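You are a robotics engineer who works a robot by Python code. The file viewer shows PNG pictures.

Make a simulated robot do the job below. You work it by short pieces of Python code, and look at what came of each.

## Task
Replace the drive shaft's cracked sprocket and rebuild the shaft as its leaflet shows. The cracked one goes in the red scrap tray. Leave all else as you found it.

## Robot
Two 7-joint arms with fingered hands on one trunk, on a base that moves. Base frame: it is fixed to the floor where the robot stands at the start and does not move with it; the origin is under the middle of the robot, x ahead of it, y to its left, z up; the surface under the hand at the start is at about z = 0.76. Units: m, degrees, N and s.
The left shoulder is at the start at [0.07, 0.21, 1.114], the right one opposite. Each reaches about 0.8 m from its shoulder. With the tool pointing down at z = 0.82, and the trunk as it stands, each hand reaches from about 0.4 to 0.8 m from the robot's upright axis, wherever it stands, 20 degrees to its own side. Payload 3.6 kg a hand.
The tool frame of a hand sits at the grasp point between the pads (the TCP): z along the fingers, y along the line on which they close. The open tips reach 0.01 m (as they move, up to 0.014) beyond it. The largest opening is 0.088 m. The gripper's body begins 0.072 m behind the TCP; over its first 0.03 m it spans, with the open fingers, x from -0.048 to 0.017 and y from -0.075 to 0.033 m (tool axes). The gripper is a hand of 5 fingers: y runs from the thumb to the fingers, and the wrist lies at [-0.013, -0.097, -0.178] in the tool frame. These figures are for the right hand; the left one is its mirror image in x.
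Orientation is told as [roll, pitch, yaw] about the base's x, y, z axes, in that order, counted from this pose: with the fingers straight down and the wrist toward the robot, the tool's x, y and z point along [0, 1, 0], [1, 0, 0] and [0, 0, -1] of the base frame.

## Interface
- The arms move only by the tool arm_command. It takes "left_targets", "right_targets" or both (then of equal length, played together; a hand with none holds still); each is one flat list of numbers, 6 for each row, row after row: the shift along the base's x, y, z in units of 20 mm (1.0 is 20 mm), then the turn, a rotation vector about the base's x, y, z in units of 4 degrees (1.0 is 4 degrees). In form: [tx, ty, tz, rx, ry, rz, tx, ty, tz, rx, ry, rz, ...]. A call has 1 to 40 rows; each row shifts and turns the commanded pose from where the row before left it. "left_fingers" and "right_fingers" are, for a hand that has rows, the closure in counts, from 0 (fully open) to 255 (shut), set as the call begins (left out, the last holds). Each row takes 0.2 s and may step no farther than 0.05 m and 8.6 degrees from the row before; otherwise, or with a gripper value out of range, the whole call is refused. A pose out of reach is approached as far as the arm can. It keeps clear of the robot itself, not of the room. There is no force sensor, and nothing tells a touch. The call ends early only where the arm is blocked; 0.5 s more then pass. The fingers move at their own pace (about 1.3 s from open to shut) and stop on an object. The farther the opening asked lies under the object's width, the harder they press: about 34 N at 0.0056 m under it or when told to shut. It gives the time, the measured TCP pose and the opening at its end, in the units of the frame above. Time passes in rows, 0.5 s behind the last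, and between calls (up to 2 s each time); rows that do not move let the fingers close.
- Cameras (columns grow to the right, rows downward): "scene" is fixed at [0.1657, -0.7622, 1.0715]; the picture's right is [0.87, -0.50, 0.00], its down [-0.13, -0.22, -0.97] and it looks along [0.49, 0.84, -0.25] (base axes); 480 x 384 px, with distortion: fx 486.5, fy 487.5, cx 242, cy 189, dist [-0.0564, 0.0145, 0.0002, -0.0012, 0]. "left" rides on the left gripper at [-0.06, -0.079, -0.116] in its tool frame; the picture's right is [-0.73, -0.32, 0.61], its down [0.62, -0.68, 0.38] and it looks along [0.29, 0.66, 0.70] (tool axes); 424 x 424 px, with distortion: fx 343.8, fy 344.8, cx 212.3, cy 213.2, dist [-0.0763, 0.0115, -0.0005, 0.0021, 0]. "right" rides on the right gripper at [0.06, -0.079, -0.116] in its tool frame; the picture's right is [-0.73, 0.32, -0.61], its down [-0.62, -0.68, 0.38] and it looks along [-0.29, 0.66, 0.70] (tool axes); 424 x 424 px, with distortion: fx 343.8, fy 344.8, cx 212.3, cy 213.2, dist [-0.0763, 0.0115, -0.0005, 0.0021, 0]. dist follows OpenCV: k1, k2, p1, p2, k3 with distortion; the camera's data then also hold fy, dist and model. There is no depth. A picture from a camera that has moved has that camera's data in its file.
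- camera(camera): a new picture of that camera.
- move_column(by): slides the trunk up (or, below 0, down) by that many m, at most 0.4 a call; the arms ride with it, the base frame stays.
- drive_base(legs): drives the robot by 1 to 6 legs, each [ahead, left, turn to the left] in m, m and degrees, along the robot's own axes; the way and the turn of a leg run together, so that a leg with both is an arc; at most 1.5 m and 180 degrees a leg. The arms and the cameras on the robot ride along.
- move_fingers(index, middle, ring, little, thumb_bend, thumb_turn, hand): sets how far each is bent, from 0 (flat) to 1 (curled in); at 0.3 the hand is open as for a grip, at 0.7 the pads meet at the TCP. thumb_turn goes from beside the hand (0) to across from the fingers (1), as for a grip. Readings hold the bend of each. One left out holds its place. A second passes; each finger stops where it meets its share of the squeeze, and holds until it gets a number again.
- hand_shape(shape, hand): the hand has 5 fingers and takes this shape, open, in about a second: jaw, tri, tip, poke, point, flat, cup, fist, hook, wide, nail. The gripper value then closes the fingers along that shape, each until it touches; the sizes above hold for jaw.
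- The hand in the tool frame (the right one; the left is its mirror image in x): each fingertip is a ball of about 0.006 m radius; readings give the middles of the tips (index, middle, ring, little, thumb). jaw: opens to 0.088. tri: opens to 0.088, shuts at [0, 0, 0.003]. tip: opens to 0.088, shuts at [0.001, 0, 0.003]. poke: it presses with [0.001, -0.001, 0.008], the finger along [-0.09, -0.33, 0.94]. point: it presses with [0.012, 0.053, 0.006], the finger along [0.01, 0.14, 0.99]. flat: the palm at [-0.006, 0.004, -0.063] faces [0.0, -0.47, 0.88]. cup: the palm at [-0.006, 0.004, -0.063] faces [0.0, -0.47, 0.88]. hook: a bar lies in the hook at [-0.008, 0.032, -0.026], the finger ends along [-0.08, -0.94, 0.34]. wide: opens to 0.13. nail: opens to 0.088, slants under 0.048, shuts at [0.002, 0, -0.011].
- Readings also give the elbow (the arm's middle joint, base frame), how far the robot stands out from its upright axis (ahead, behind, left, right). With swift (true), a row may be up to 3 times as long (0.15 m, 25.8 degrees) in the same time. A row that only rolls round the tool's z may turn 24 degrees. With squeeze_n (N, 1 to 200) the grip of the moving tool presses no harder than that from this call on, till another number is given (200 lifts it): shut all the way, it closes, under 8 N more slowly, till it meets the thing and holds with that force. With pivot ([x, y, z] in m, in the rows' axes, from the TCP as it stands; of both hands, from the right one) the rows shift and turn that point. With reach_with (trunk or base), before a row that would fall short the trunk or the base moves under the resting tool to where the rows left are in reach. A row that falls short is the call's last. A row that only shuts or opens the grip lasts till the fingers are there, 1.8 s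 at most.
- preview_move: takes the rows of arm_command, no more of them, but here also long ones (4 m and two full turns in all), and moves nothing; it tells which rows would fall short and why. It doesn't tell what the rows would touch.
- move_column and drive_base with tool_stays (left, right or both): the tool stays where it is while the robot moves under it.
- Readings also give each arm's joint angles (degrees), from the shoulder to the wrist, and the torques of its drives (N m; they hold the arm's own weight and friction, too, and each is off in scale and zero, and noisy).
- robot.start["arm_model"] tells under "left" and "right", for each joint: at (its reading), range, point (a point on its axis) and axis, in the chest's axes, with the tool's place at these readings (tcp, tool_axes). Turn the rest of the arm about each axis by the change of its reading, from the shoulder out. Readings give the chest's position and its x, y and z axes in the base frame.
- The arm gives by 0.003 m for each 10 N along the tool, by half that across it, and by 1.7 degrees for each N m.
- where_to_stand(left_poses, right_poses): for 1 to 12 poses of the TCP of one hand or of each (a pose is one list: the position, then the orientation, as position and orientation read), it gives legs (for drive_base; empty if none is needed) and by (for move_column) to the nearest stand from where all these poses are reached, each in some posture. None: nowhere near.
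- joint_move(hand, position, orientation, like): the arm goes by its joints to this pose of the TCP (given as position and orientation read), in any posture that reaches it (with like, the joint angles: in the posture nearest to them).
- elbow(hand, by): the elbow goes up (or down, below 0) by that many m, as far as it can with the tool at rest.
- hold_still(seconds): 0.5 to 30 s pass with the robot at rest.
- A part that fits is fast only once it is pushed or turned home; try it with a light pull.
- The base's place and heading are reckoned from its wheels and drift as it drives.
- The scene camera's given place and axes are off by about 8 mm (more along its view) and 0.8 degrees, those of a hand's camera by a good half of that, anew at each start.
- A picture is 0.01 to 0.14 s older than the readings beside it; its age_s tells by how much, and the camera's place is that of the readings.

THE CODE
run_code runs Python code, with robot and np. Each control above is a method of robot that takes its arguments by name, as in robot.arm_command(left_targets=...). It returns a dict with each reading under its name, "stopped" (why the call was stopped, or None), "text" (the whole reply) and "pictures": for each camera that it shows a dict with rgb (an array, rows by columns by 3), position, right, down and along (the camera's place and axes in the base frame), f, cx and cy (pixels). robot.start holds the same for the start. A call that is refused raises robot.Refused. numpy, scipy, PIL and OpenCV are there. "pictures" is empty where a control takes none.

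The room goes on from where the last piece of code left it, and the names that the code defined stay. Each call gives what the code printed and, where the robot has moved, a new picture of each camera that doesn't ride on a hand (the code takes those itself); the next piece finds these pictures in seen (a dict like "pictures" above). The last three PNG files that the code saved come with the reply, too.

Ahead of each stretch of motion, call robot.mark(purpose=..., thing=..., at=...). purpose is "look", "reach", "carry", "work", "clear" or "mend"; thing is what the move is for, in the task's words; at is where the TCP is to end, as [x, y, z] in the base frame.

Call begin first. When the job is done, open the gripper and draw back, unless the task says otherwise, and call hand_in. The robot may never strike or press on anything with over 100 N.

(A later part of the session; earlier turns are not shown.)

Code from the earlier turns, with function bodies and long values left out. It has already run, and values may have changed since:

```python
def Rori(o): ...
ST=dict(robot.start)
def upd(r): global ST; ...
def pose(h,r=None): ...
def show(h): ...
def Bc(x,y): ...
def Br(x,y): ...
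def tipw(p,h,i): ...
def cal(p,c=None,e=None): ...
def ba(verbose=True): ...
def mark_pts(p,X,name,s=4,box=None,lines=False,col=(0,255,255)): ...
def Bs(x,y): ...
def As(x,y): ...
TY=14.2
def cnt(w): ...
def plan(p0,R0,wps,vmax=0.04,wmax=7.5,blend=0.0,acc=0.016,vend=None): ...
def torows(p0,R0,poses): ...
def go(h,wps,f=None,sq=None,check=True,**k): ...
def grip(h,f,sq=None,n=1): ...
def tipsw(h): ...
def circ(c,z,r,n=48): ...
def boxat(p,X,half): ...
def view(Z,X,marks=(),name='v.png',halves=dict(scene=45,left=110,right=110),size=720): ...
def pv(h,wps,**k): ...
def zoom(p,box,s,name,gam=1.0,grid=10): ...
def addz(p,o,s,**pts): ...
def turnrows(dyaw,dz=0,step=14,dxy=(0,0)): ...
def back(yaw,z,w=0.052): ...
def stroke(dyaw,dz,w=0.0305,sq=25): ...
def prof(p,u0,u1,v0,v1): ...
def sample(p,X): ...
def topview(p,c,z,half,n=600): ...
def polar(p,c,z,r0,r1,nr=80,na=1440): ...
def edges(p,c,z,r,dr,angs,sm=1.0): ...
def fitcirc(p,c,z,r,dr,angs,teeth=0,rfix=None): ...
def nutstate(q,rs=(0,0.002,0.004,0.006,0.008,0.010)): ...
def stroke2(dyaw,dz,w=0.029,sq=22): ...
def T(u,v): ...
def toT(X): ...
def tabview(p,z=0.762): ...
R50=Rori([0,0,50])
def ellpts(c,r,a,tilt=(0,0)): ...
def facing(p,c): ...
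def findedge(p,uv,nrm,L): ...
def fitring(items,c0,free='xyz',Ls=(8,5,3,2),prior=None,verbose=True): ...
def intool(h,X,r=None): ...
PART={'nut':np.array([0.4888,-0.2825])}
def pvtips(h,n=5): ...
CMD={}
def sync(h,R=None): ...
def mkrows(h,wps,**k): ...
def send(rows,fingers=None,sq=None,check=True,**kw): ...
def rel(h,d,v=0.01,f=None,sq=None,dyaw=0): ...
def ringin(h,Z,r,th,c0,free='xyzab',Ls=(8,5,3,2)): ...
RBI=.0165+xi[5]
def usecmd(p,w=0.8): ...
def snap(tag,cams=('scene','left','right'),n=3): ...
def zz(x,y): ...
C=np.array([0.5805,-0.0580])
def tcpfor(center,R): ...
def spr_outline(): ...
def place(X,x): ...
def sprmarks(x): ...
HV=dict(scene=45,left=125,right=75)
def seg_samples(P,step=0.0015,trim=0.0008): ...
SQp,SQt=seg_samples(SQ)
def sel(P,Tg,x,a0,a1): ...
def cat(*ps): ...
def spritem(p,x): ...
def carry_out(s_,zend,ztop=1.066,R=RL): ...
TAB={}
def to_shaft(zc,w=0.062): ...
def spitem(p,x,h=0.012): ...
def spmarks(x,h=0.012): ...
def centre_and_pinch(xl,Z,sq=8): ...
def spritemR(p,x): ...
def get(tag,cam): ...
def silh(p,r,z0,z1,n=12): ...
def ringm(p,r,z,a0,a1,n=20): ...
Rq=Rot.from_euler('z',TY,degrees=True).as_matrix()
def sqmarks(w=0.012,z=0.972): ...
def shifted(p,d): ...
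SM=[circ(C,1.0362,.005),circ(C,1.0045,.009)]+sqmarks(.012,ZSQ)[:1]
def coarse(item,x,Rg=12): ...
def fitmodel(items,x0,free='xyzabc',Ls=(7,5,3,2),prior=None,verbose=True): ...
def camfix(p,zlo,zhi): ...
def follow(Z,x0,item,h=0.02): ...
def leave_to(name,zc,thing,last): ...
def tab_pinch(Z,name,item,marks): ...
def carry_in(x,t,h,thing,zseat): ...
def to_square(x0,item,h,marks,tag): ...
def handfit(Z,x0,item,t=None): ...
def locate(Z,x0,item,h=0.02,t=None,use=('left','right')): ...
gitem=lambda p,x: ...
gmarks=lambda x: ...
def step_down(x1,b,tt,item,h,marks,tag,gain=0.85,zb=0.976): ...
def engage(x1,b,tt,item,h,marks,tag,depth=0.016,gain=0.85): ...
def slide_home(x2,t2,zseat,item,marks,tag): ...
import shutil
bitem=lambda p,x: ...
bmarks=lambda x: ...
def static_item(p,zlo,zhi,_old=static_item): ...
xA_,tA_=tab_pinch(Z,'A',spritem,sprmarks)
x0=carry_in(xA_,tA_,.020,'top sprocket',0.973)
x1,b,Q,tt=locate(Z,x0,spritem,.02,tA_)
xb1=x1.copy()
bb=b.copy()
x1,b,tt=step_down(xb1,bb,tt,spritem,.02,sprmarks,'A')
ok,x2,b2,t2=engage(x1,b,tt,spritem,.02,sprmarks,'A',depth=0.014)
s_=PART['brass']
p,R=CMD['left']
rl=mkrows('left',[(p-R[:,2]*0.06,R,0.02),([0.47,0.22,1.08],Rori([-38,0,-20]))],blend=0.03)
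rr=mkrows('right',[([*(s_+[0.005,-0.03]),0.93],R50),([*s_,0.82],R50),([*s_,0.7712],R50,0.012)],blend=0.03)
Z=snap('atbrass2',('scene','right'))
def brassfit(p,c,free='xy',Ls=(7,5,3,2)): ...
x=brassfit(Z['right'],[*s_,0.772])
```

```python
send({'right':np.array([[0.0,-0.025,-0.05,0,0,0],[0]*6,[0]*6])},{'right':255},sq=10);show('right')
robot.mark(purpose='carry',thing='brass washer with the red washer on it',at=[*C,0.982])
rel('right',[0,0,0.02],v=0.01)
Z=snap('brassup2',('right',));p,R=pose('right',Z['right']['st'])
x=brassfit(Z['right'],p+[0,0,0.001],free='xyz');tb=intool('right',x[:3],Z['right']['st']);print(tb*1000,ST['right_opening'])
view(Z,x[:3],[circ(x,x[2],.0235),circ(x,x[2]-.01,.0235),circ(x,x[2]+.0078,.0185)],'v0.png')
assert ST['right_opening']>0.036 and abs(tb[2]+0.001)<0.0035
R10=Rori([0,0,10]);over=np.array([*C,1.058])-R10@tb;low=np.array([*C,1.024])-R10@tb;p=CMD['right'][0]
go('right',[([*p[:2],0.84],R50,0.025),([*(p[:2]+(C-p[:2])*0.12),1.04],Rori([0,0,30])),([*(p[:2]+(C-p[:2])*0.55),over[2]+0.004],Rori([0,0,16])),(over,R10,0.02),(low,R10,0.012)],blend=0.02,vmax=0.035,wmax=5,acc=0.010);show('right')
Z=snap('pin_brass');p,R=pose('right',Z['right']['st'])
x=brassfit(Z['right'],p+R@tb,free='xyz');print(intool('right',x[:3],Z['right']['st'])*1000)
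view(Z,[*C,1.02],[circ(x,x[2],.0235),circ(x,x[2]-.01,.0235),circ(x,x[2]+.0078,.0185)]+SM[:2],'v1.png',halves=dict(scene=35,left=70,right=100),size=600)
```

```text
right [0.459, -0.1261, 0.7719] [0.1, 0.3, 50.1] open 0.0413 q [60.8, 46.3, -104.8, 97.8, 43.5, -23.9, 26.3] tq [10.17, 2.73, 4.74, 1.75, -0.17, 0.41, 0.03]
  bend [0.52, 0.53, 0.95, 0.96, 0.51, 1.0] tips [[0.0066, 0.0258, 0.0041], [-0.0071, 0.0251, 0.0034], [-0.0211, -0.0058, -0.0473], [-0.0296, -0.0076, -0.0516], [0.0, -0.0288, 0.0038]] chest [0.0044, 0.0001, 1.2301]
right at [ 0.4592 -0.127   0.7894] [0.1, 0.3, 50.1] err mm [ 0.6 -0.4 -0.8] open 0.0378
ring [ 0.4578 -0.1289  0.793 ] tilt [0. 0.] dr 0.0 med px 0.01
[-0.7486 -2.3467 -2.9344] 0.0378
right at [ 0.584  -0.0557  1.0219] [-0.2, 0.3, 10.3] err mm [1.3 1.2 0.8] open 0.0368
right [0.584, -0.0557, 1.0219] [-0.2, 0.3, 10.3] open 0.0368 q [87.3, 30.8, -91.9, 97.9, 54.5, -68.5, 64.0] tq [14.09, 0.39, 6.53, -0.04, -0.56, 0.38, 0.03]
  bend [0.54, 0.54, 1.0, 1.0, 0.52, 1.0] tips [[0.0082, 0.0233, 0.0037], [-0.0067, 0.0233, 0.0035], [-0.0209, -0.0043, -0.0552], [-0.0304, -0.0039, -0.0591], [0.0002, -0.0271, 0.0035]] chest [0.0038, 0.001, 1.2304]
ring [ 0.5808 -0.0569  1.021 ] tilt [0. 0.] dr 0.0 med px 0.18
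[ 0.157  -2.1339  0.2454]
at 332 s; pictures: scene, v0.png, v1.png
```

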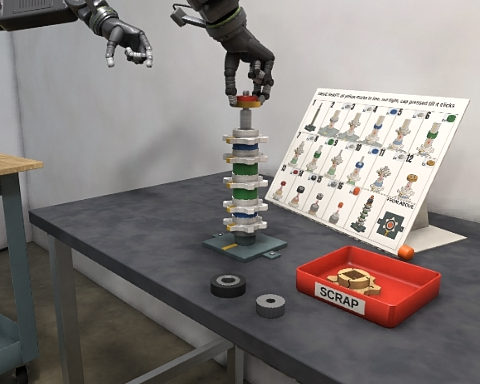

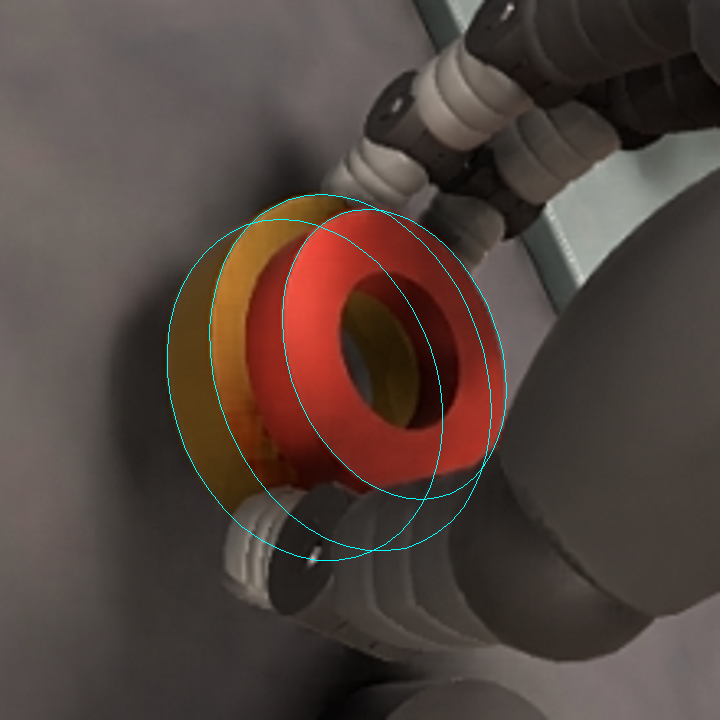

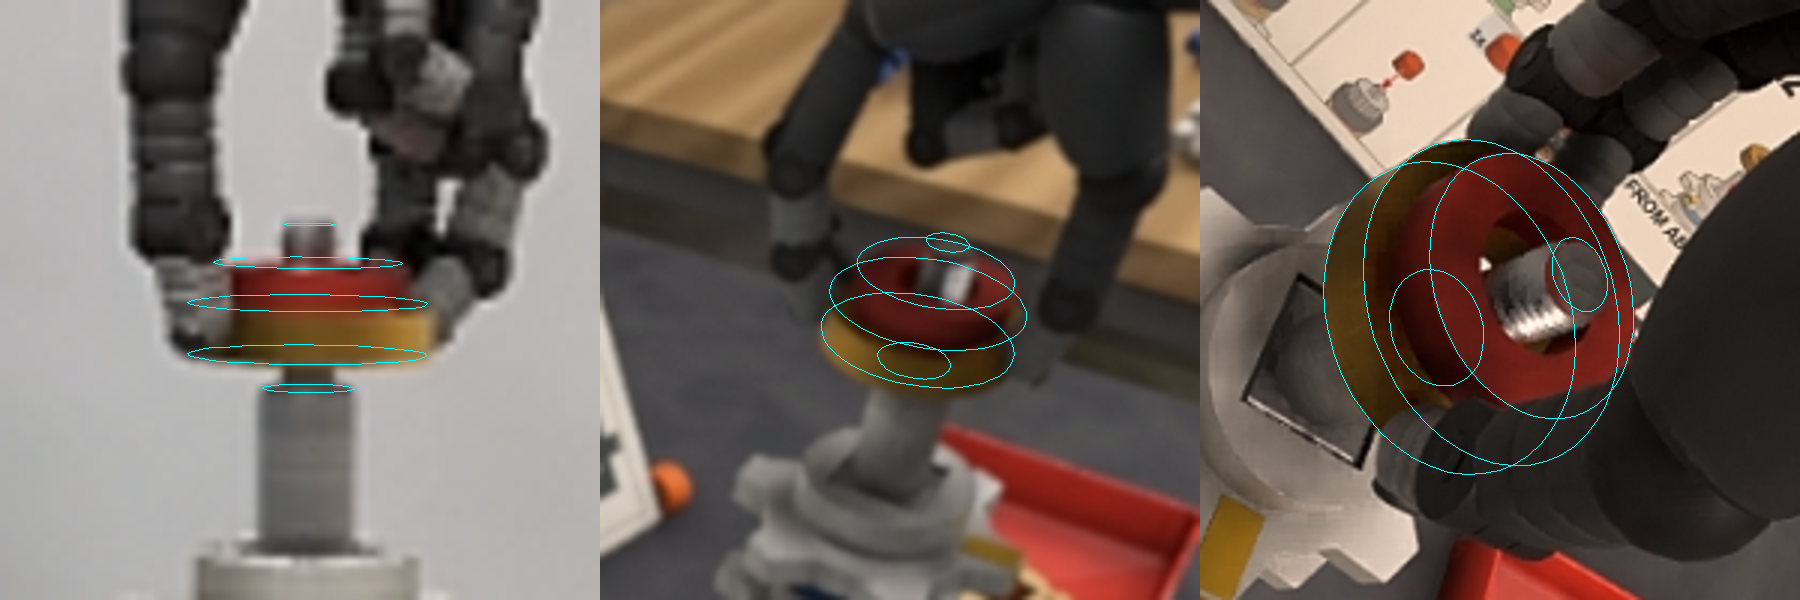

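```python
def ringseg(p,r,dz,a0,a1,c=None):
    a=np.radians(facing(p,C if c is None else c)+np.linspace(a0,a1,max(6,int((a1-a0)/4))));return np.c_[r*np.cos(a),r*np.sin(a),np.full(len(a),dz)],np.c_[-np.sin(a),np.cos(a),0*a]
def rfix(p,extra=()):
    it=(p,*cat(ringseg(p,.0049,1.0362,-180,180),*extra));x=np.r_[C,0,0,0,0];x[:3]+=coarse(it,x,8)
    x=fitmodel([it],x,'xyz',Ls=(2.5,2,1.5),prior=[.001]*6,verbose=False);d=-(x[:3]-np.r_[C,0]);print('right camera shift',(d*1000).round(1));return shifted(p,d)
def scenesil(p,r,z0,z1,sides=(1,-1)):
    P_,T_=silh(p,r,z0,z1,6);m=np.r_[[1 in sides]*6,[-1 in sides]*6];return P_[m],T_[m]
def scfix(p,z0=0.978,z1=1.002):
    it=(p,*cat(scenesil(p,.0095,z0,z1)));x=fitmodel([it],np.r_[C,0,0,0,0],'xy',Ls=(4,4),prior=[.001]*6,verbose=False);d=-(x[:3]-np.r_[C,0]);print('scene shift',(d*1000).round(1));return shifted(p,d)
pr=Z['right'];hubA=(sel(SQp,SQt,np.r_[0,0,0,0,0,np.radians(TY)],110,250))
qr=rfix(pr,[(hubA[0]@Rq.T+[0,0,0.9728],hubA[1]@Rq.T)]);qs=scfix(Z['scene'])
itr=(qr,*cat(ringseg(qr,.0235,0,-110,30),ringseg(qr,.0235,-.010,-70,30),ringseg(qr,.0185,.0078,-170,30),ringseg(qr,.0101,.0078,-100,60)))
its=(qs,*cat(scenesil(qs,.0235,-.009,-.001,(1,)),ringseg(qs,.0235,-.010,-20,70),ringseg(qs,.0235,0,-20,60),scenesil(qs,.0185,.002,.007,(1,))))
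x=fitmodel([itr,its],np.r_[0.5818,-0.0575,1.020,0,0,0],'xyzab',Ls=(4,3,2),prior=[.003,.003,.003,.03,.03,1])
view({'scene':qs,'right':qr},[*C,1.02],[place(circ([0,0],dz,r),x) for dz,r in[(0,.0235),(-.01,.0235),(.0078,.0185),(.0078,.0101)]]+SM[:2],'v1.png',halves=dict(scene=30,left=70,right=90),size=800)
```

```text
right camera shift [ 1.  -0.2 -1.1]
scene shift [ 0.2 -0.1 -0. ]
fit d(mm) [1.3 0.9] xyz [ 0.5818 -0.0571  1.0201] tilt [-1.1 -0.1] yaw-TY -14.2 med px 0.12
at 332 s; pictures: v1.png
```

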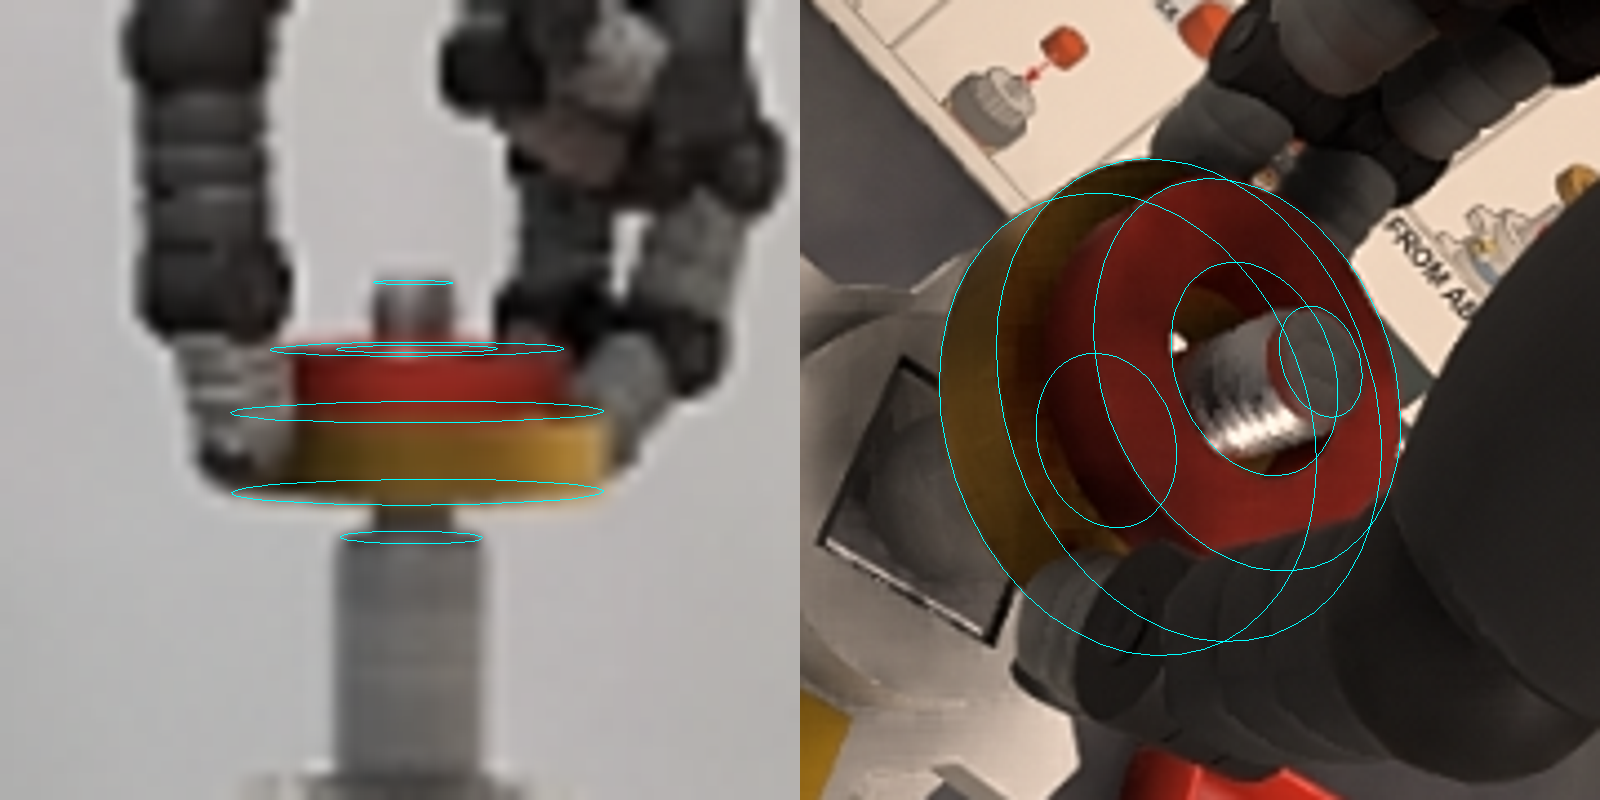

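```python
p,R=CMD['right'];xq=x.copy()
send({'right':np.array([[-.075,-.035,-.04,0,0,0],[0,0,-.06,0,0,0]]+[[0,0,-.17,0,0,0]]*6)})
Z=snap('in_brass',('scene','right'));dz=CMD['right'][0][2]-p[2];print(dz,ST['right_opening'],ST['right_position'])
xe=np.r_[C,xq[2]+dz,0,0,0]
view(Z,[*C,1.0],[place(circ([0,0],d,r),xe) for d,r in[(0,.0235),(-.01,.0235),(.0078,.0185)]],'v1.png',halves=dict(scene=30,left=70,right=90),size=700)
```

```text
-0.02240000000000031 0.0363 [0.5829, -0.0567, 0.9988]
at 334 s; pictures: scene, v1.png
```

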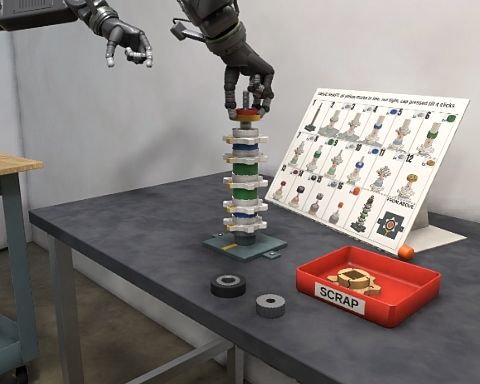

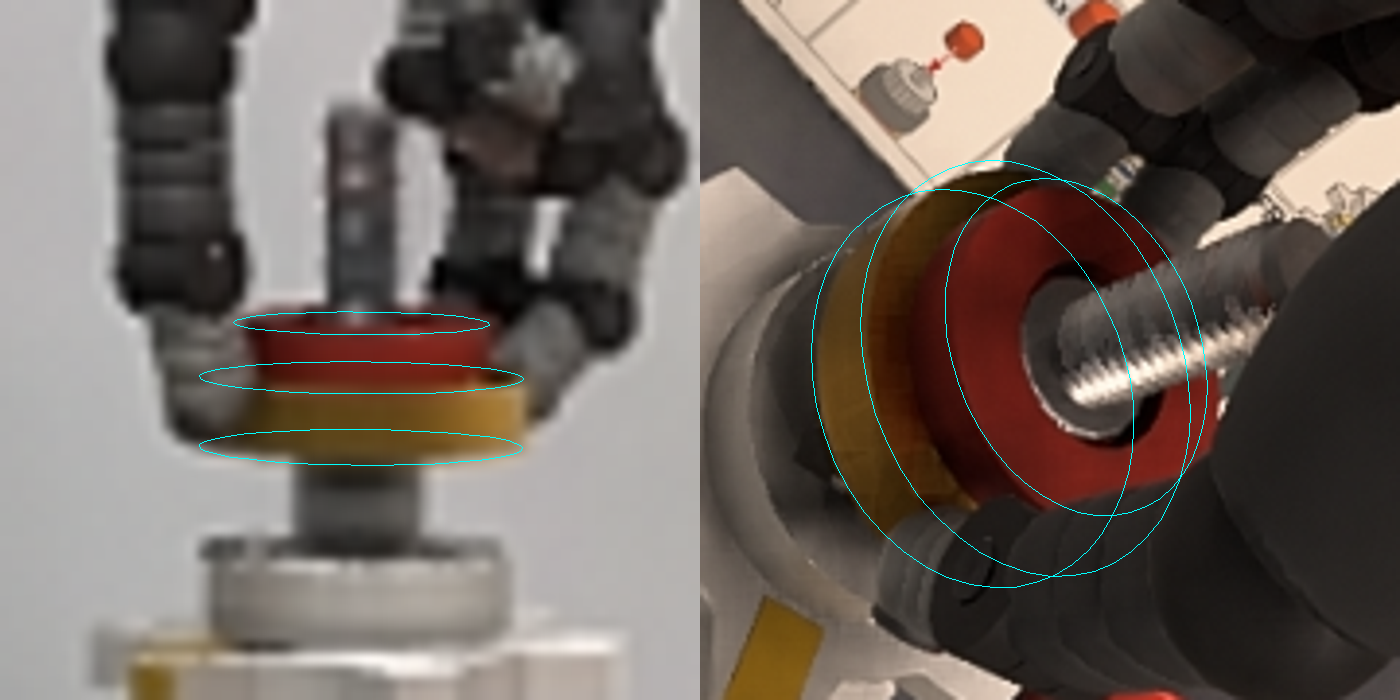

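```python
rel('right',[0,0,-0.0152],v=0.005)
robot.mark(purpose='clear',thing='brass and red washers',at=[*C,1.06])
grip('right',cnt(0.066))
Z=snap('home_brass',('scene','right'));xe=np.r_[C,0.9838,0,0,0]
view(Z,[*C,0.99],[place(circ([0,0],d,r),xe) for d,r in[(0,.0235),(-.01,.0235),(.0078,.0185)]],'v0.png',halves=dict(scene=30,left=70,right=90),size=600)
s_=PART['bear']+[0.0008,0];p=CMD['right'][0]
robot.mark(purpose='reach',thing='dark bearing',at=[*s_,0.772])
go('right',[([*p[:2],1.062],R10,0.025),([*(C+(s_-C)*0.72),1.055],Rori([0,0,38])),([*s_,0.97],R50),([*s_,0.82],R50),([*s_,0.7725],R50,0.012)],blend=0.025)
Z=snap('atbear2',('scene','right'))
x=fitring([(Z['right'],0,RBI,-180,180)],[*s_,0.7785],free='xy');print(intool('right',x[:3],Z['right']['st'])*1000)
view(Z,[*s_,0.77],[circ(x,x[2],RBI),circ(x,x[2],.0255)],'v1.png')
```

```text
right at [ 0.5832 -0.0566  0.9836] [-0.2, 0.2, 10.3] err mm [2.  1.  0.1] open 0.0363
right grip 0.0682 [0.5832, -0.0571, 0.9831] [-0.2, 0.2, 10.3] [[0.0068, 0.0385, 0.0042], [-0.0088, 0.0371, 0.0026], [-0.0215, -0.0058, -0.0471], [-0.03, -0.0071, -0.0518], [0.0002, -0.0402, 0.0028]]
right at [ 0.471  -0.1989  0.7737] [0.2, 0.1, 49.9] err mm [ 1.3 -0.2  1.2] open 0.0682
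ring [ 0.4662 -0.1978  0.7785] tilt [0. 0.] dr 0.0 med px 0.62
[ 3.5054 -1.7468 -5.7448]
at 341 s; pictures: scene, v0.png, v1.png
```

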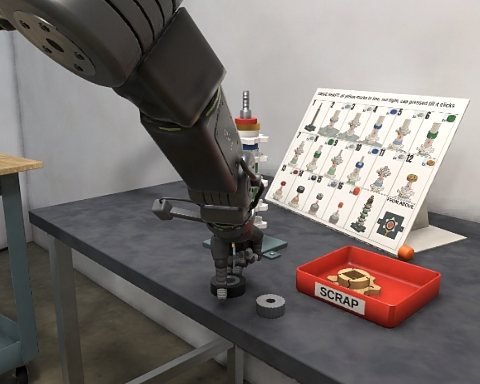

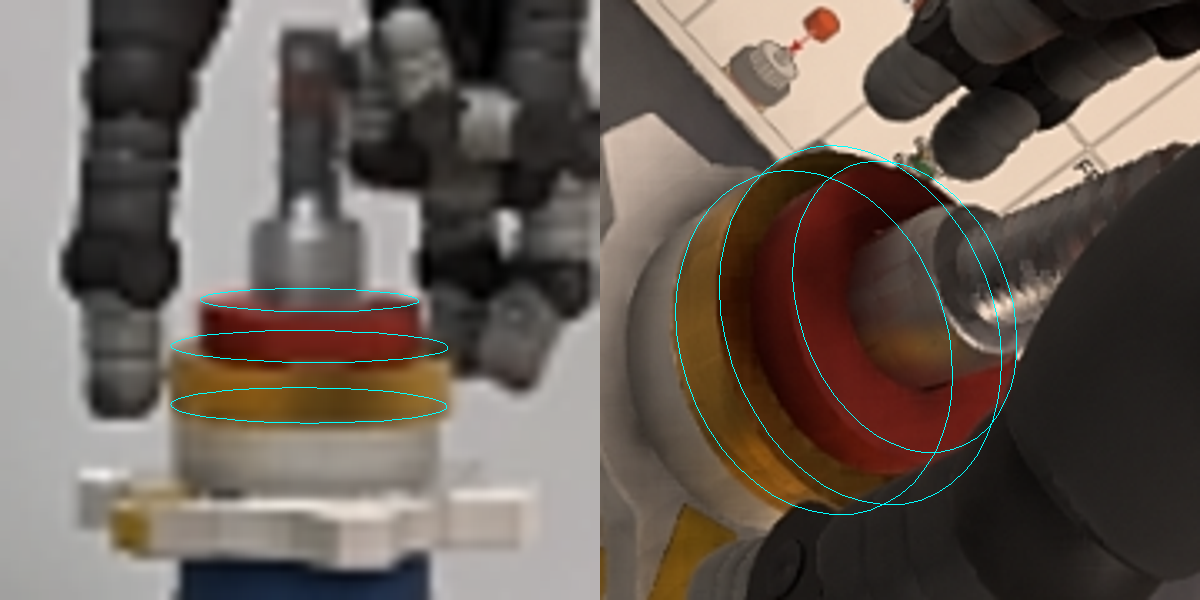

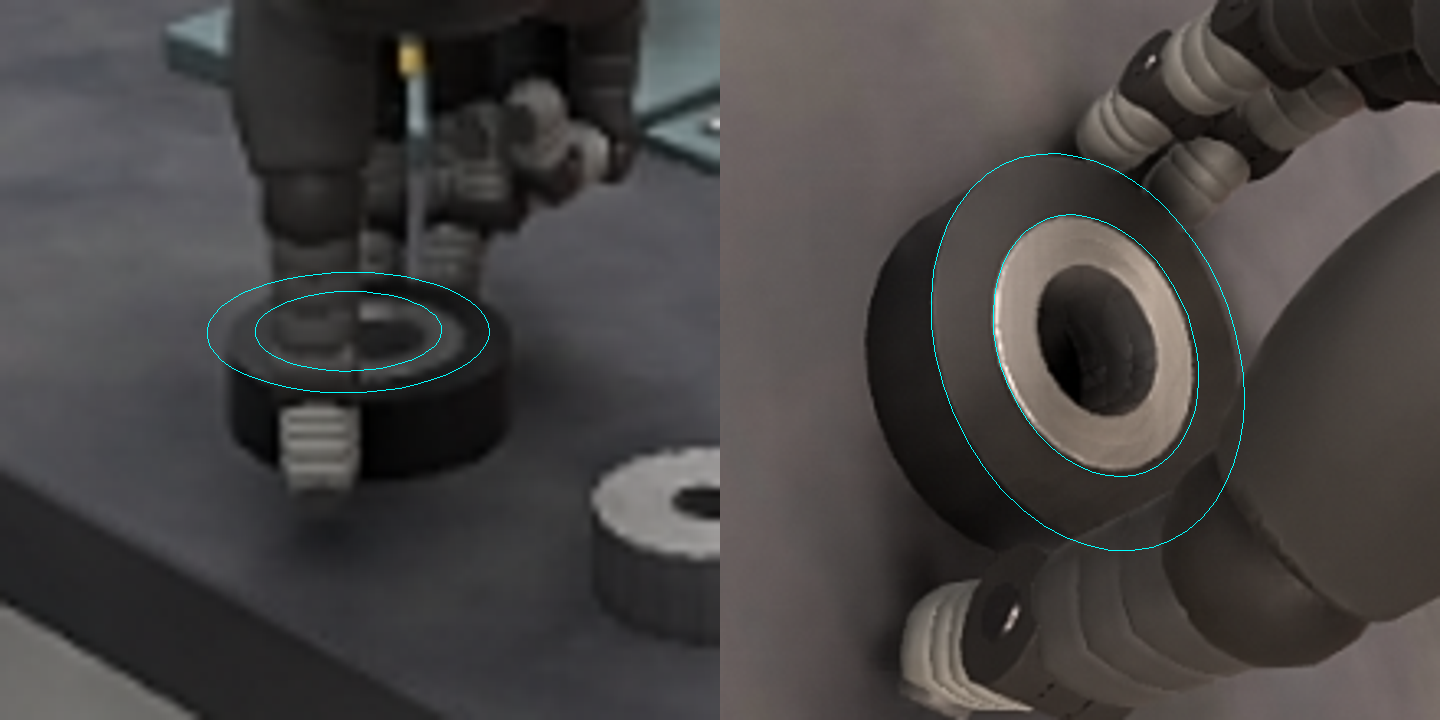

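```python
x=fitring([(Z['right'],0,RBI,-180,180)],x[:3],free='xyz',Ls=(3,2,2));t=intool('right',x[:3],Z['right']['st']);print(t*1000)
d=R50@np.array([t[0],t[1]-0.0005,0])
send({'right':np.array([[*(d[:2]*.8/0.02),-0.04,0,0,0],[0]*6])},{'right':cnt(0.058)})
grip('right',255,sq=12)
robot.mark(purpose='carry',thing='dark bearing',at=[*C,1.003])
rel('right',[0,0,0.02],v=0.01)
Z=snap('bearup4',('right',));p,R=pose('right',Z['right']['st'])
x=fitring([(Z['right'],0,RBI,-180,180)],p+[0,0,0.004],free='xyz');x=fitring([(Z['right'],0,RBI,-180,180)],x[:3],free='xyzab',Ls=(3,2));tb=intool('right',x[:3],Z['right']['st']);print(tb*1000,ST['right_opening'])
view(Z,x[:3],[circ(x,x[2],.0255),circ(x,x[2],RBI)],'v0.png')
assert ST['right_opening']>0.038 and tb[2]<-0.001 and np.abs(tb[:2]).max()<0.004
over=np.array([*C,1.064])-R10@tb;low=np.array([*C,1.030])-R10@tb;p=CMD['right'][0]
go('right',[([*p[:2],0.84],R50,0.025),([*(p[:2]+(C-p[:2])*0.25),1.04],Rori([0,0,30])),([*(p[:2]+(C-p[:2])*0.65),over[2]+0.004],Rori([0,0,16])),(over,R10,0.02),(low,R10,0.012)],blend=0.02,vmax=0.035,wmax=5,acc=0.010);show('right')
Z=snap('pin_bear');p,R=pose('right',Z['right']['st'])
x=fitring([(Z['right'],0,RBI,-180,180)],p+R@tb,free='xyz');print(intool('right',x[:3],Z['right']['st'])*1000)
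view(Z,[*C,1.02],[circ(x,x[2],.0255),circ(x,x[2]-.017,.0255),circ(x,x[2],RBI)]+SM[:2],'v1.png',halves=dict(scene=35,left=70,right=100),size=600)
```

```text
ring [ 0.4691 -0.1968  0.7749] tilt [0. 0.] dr 0.0 med px 0.01
[ 1.9152  0.9172 -2.1417]
right grip 0.0442 [0.4703, -0.1977, 0.7715] [0.2, 0.1, 49.9] [[0.007, 0.028, 0.0045], [-0.0068, 0.0286, 0.0031], [-0.0209, -0.0058, -0.0494], [-0.0305, -0.0078, -0.054], [-0.0005, -0.0291, 0.0026]]
right at [ 0.4701 -0.1964  0.7921] [0.2, 0.1, 49.9] err mm [1.4 1.  0.4] open 0.0438
ring [ 0.4693 -0.2002  0.7965] tilt [0. 0.] dr 0.0 med px 0.25
ring [ 0.469  -0.2003  0.7968] tilt [1.5 0.5] dr 0.0 med px 0.01
[-2.0151 -2.3864 -5.064 ] 0.0438
right at [ 0.5843 -0.0542  1.0251] [0.1, 0.4, 10.1] err mm [1.8 1.4 0.2] open 0.0426
right [0.5843, -0.0542, 1.0251] [0.1, 0.4, 10.1] open 0.0426 q [87.3, 30.6, -91.3, 97.7, 54.9, -69.1, 63.9] tq [14.28, -0.39, 6.54, -0.25, -0.61, 0.42, 0.04]
  bend [0.5, 0.49, 1.0, 1.0, 0.54, 1.0] tips [[0.0084, 0.0272, 0.0029], [-0.0086, 0.0291, 0.0024], [-0.0204, -0.0033, -0.0548], [-0.0307, -0.0044, -0.0594], [-0.0011, -0.029, 0.0026]] chest [0.0032, 0.0007, 1.2318]
ring [ 0.5832 -0.0566  1.0296] tilt [0. 0.] dr 0.0 med px 0.25
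[-1.3482  0.1094 -4.683 ]
at 349 s; pictures: scene, v0.png, v1.png
```

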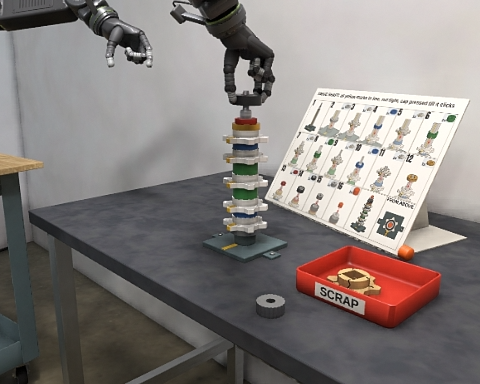

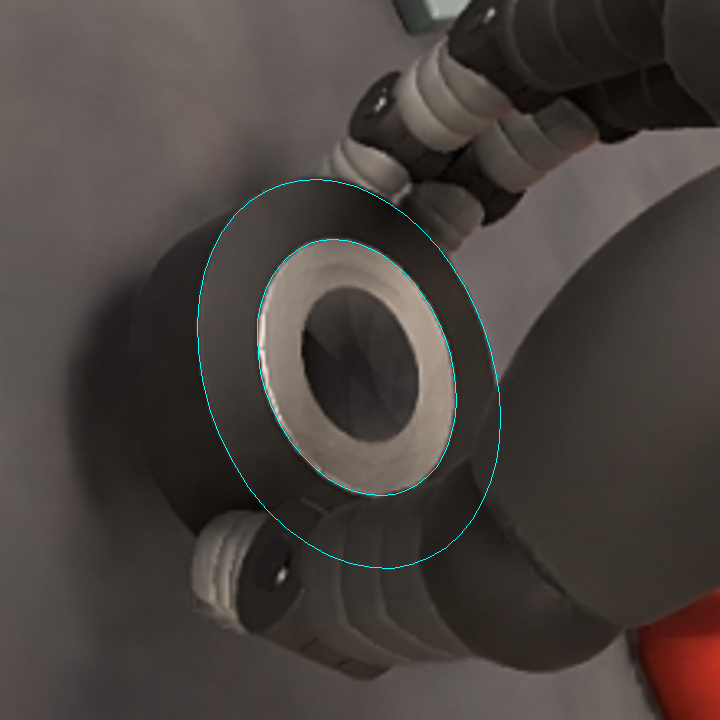

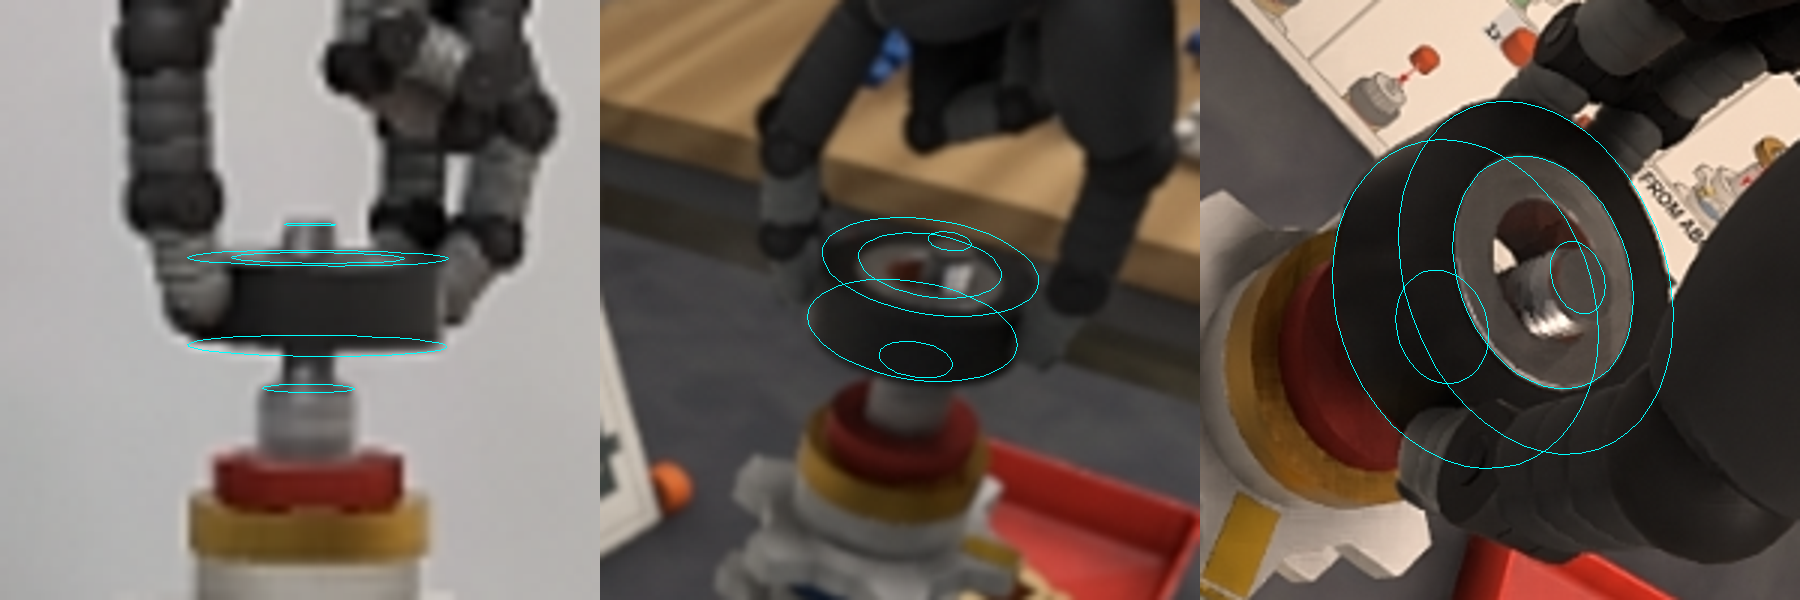

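```python
import inspect
Z=snap('pin_bear2')
view(Z,[C[0],C[1],1.02],[],'v.png',halves=dict(scene=40,left=80,right=100))
print(x,CMD['right'][0],ST['right_position'],ST['right_opening'])
```

```text
[ 0.5832 -0.0566  1.0296  0.      0.      0.    ] [ 0.5825 -0.0556  1.0249] [0.5843, -0.0542, 1.0251] 0.0426
at 349 s; pictures: none, as the robot has not moved
```

View v.png

```text
The path v.png is not an absolute path, it should start with `/`. Maybe you meant /v.png?
```

```python
import os;print(os.getcwd())
view(Z,[C[0],C[1],1.02],[],'v2.png',halves=dict(scene=40,left=80,right=100))
print(RBI)
```

```text
/workdir/runs/start0
0.016861975751096568
at 349 s; pictures: none, as the robot has not moved
```

View /workdir/runs/start0/v2.png

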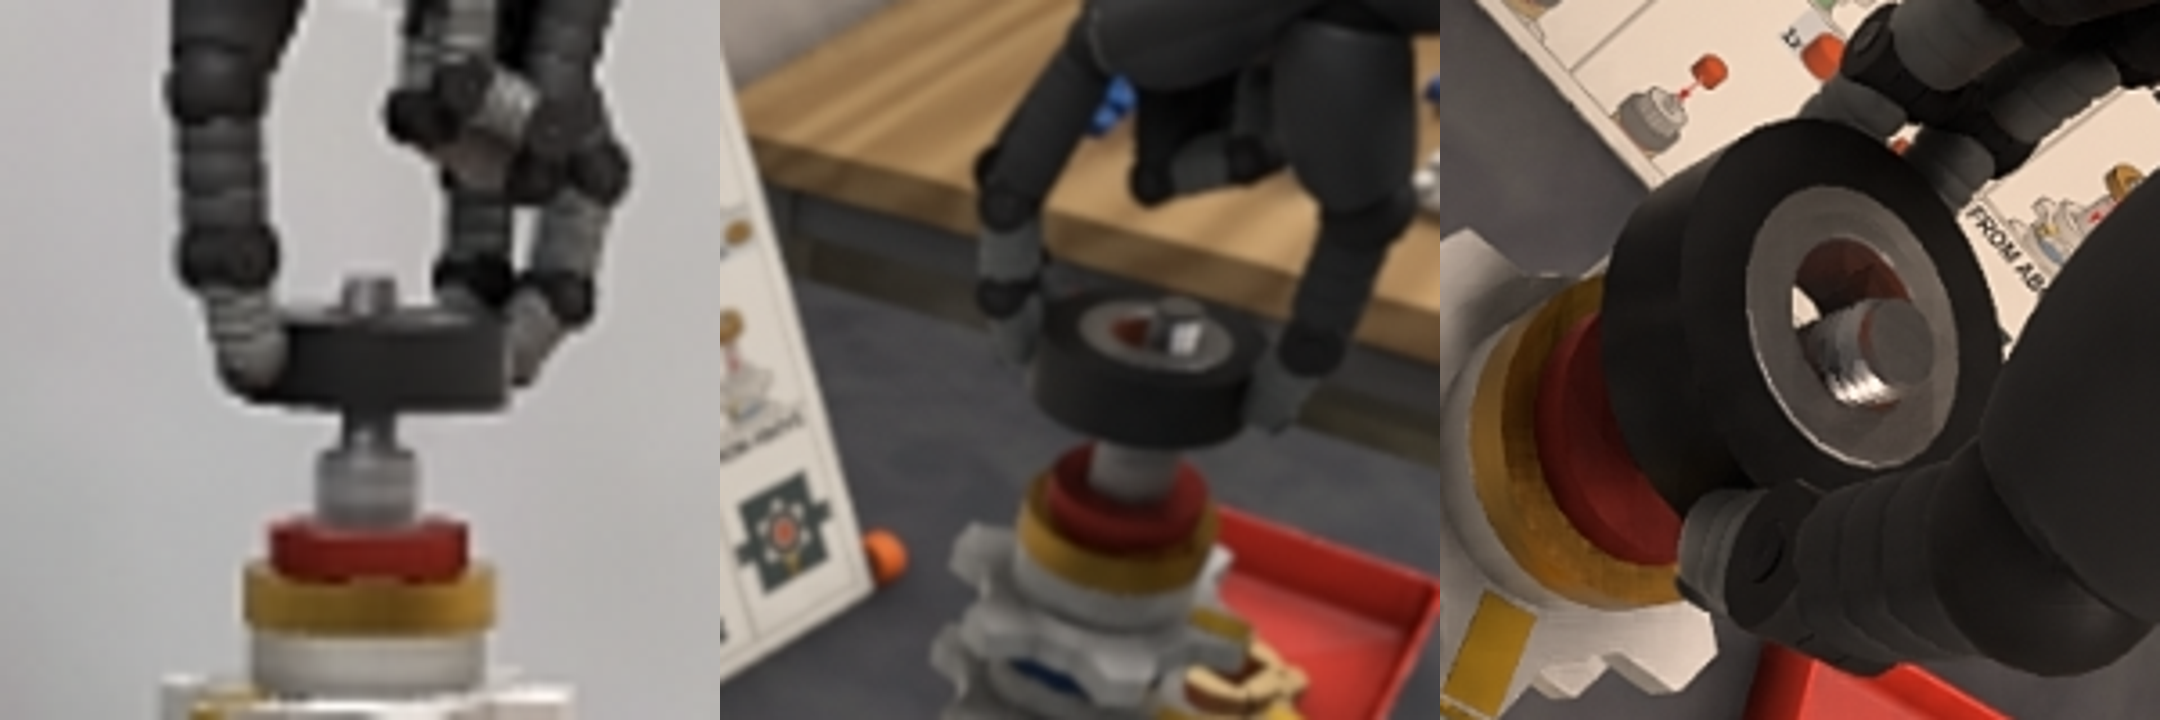

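```python
pr=rfix(Z['right'])
ps=scfix(Z['scene'],0.994,1.003)
itr=(pr,*cat(ringseg(pr,RBI,0,-180,180),ringseg(pr,.0255,-0.0004,60,200)))
its=(ps,*cat(scenesil(ps,.0255,-0.015,-0.003,sides=(1,)),))
itr=(pr,*cat(ringseg(pr,RBI,0,-180,180)))
for z in [1.028,1.029,1.030,1.031]:
    xx=fitmodel([itr],np.r_[x[:2],z,0,0,0],'xy',Ls=(7,5,3,2))
xx=fitmodel([itr],np.r_[x[:3],0,0,0],'xyz',Ls=(7,5,3,2))
xx=fitmodel([itr],np.r_[x[:3],0,0,0],'xyzab',Ls=(7,5,3,2))
# left camera
pl=Z['left']
it=(pl,*cat(ringseg(pl,.0185,0.9914,-100,100),ringseg(pl,.0235,0.9836,-100,100)))
xl=np.r_[C,0,0,0,0];xl[:3]+=coarse(it,xl,8);xl=fitmodel([it],xl,'xyz',Ls=(2.5,2,1.5),prior=[.001]*6)
pl2=shifted(pl,-(xl[:3]-np.r_[C,0]))
itl=(pl2,*cat(ringseg(pl2,RBI,0,-180,180),ringseg(pl2,.0255,-0.017,-70,50)))
xx=fitmodel([itl],np.r_[x[:3],0,0,0],'xy',Ls=(5,3,2))
xx=fitmodel([itl,itr],np.r_[x[:3],0,0,0],'xyz',Ls=(5,3,2))
view({'scene':ps,'left':pl2,'right':pr},[C[0],C[1],1.02],[circ(xx[:3],RBI),circ(xx[:3]-[0,0,.017],.0255),circ([*C,1.0362],.0049),circ([*C,1.0045],.0095)],'v.png',halves=dict(scene=30,left=60,right=90))
```

```text
right camera shift [1.1 0.  0.3]
scene shift [ 0.2 -0.1 -0. ]
fit d(mm) [5.3 0.3] xyz [ 0.5858 -0.0577  1.028 ] tilt [0. 0.] yaw-TY -14.2 med px 0.33
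fit d(mm) [4.6 0.9] xyz [ 0.5851 -0.0571  1.029 ] tilt [0. 0.] yaw-TY -14.2 med px 0.24
fit d(mm) [3.8 1.4] xyz [ 0.5843 -0.0566  1.03  ] tilt [0. 0.] yaw-TY -14.2 med px 0.25
fit d(mm) [3.  1.8] xyz [ 0.5835 -0.0562  1.031 ] tilt [0. 0.] yaw-TY -14.2 med px 0.26
fit d(mm) [3.9 1.3] xyz [ 0.5844 -0.0567  1.0299] tilt [0. 0.] yaw-TY -14.2 med px 0.24
fit d(mm) [2.9 1.9] xyz [ 0.5834 -0.0561  1.0311] tilt [1.5 0.8] yaw-TY -14.2 med px 0.01
fit d(mm) [-2.1  0.4] xyz [ 0.5784 -0.0576 -0.0021] tilt [0. 0.] yaw-TY -14.2 med px 0.01
fit d(mm) [3.6 1.8] xyz [ 0.5841 -0.0562  1.0296] tilt [0. 0.] yaw-TY -14.2 med px 0.21
fit d(mm) [4.2 1.1] xyz [ 0.5847 -0.0569  1.0294] tilt [0. 0.] yaw-TY -14.2 med px 0.24
Traceback (most recent call last):
  File "code92", line 19, in <module>
    view({'scene':ps,'left':pl2,'right':pr},[C[0],C[1],1.02],[circ(xx[:3],RBI),circ(xx[:3]-[0,0,.017],.0255),circ([*C,1.0362],.0049),circ([*C,1.0045],.0095)],'v.png',halves=dict(scene=30,left=60,right=90))
                                                              ~~~~^^^^^^^^^^^^
TypeError: circ() missing 1 required positional argument: 'r'
at 349 s; pictures: none, as the robot has not moved
```

```python
xx=np.r_[0.5838,-0.0563,1.0305,0,0,0]
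view({'scene':ps,'left':pl2,'right':pr},[C[0],C[1],1.02],[circ(xx[:2],xx[2],RBI),circ(xx[:2],xx[2]-.017,.0255),circ(xx[:2],xx[2],.0255),circ(C,1.0362,.0049),circ(C,1.0045,.0095)],'v.png',halves=dict(scene=25,left=50,right=90))
```

```text
at 349 s; pictures: none, as the robot has not moved
```

View /workdir/runs/start0/v.png

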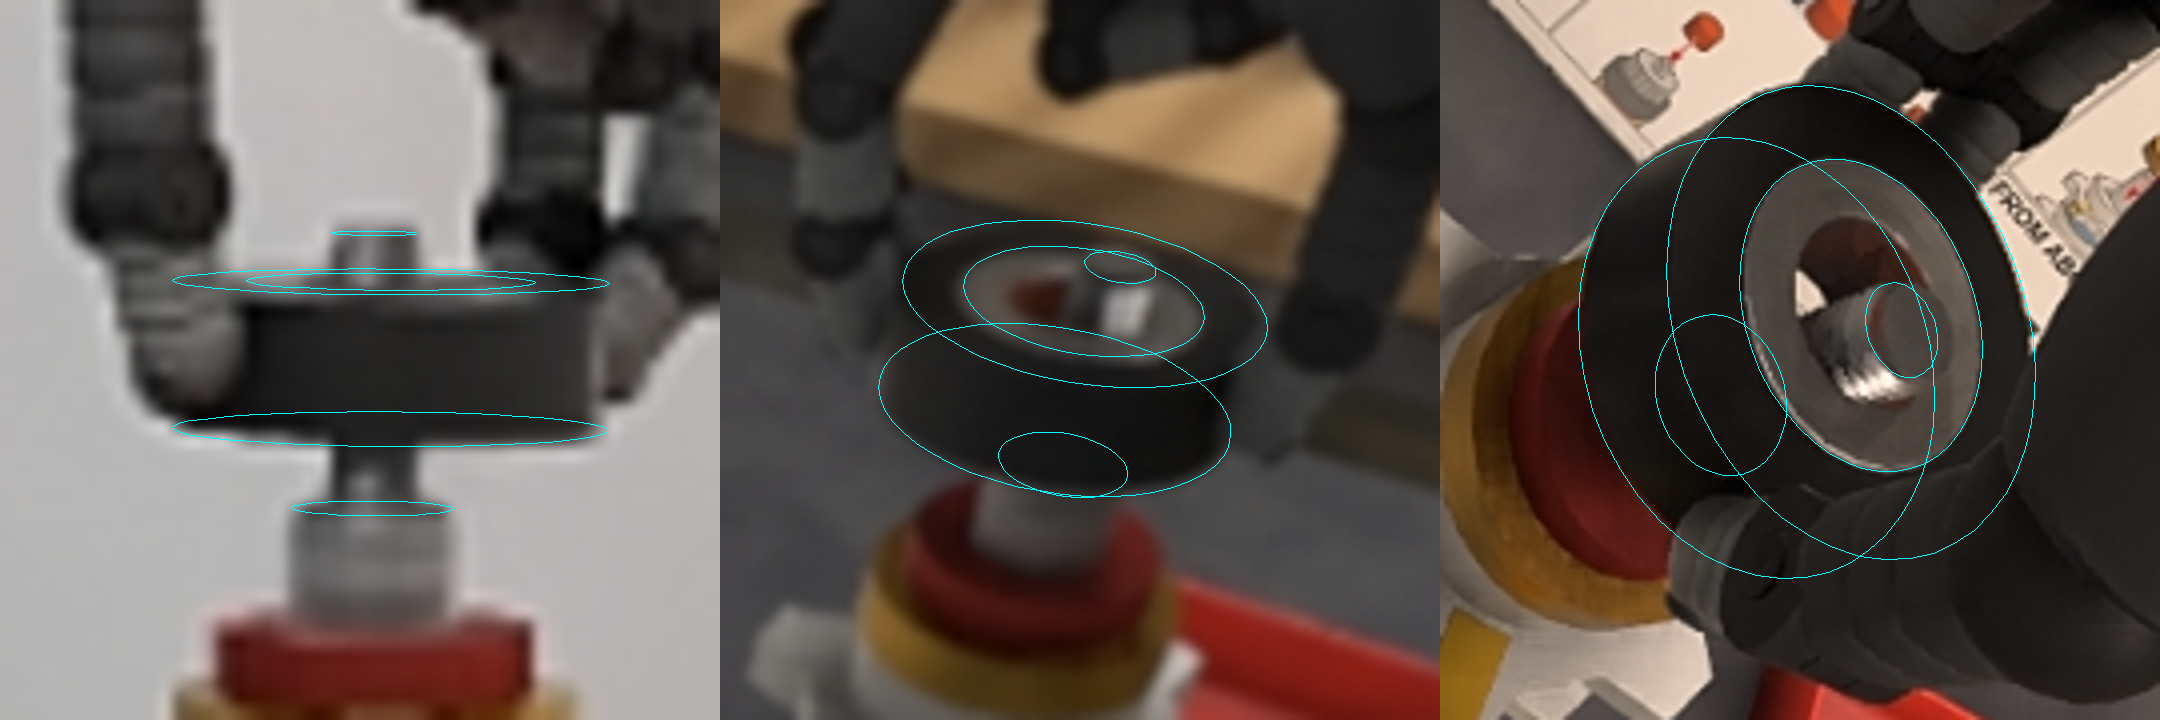

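```python
p,R=CMD['right']
d=np.array([-0.0026,-0.0020,0])
robot.mark(purpose='carry',thing='dark bearing',at=[float(v) for v in p+d+[0,0,-0.022]])
go('right',[(p+d+[0,0,-0.004],R,0.004),(p+d+[0,0,-0.015],R,0.003)])
Z=snap('bear_mid')
xx=np.r_[C,1.0305-0.015,0,0,0]
view(Z,[C[0],C[1],1.01],[circ(xx[:2],xx[2],RBI),circ(xx[:2],xx[2]-.017,.0255),circ(C,1.0362,.0049)],'v.png',halves=dict(scene=30,left=60,right=110))
print(ST['right_joint torques'])
```

```text
right at [ 0.5802 -0.057   1.0088] [0.1, 0.3, 10.1] err mm [ 0.3  0.6 -1.1] open 0.0429
[13.91, -0.95, 6.66, 0.56, -0.46, 0.47, 0.09]
at 351 s; pictures: scene
```

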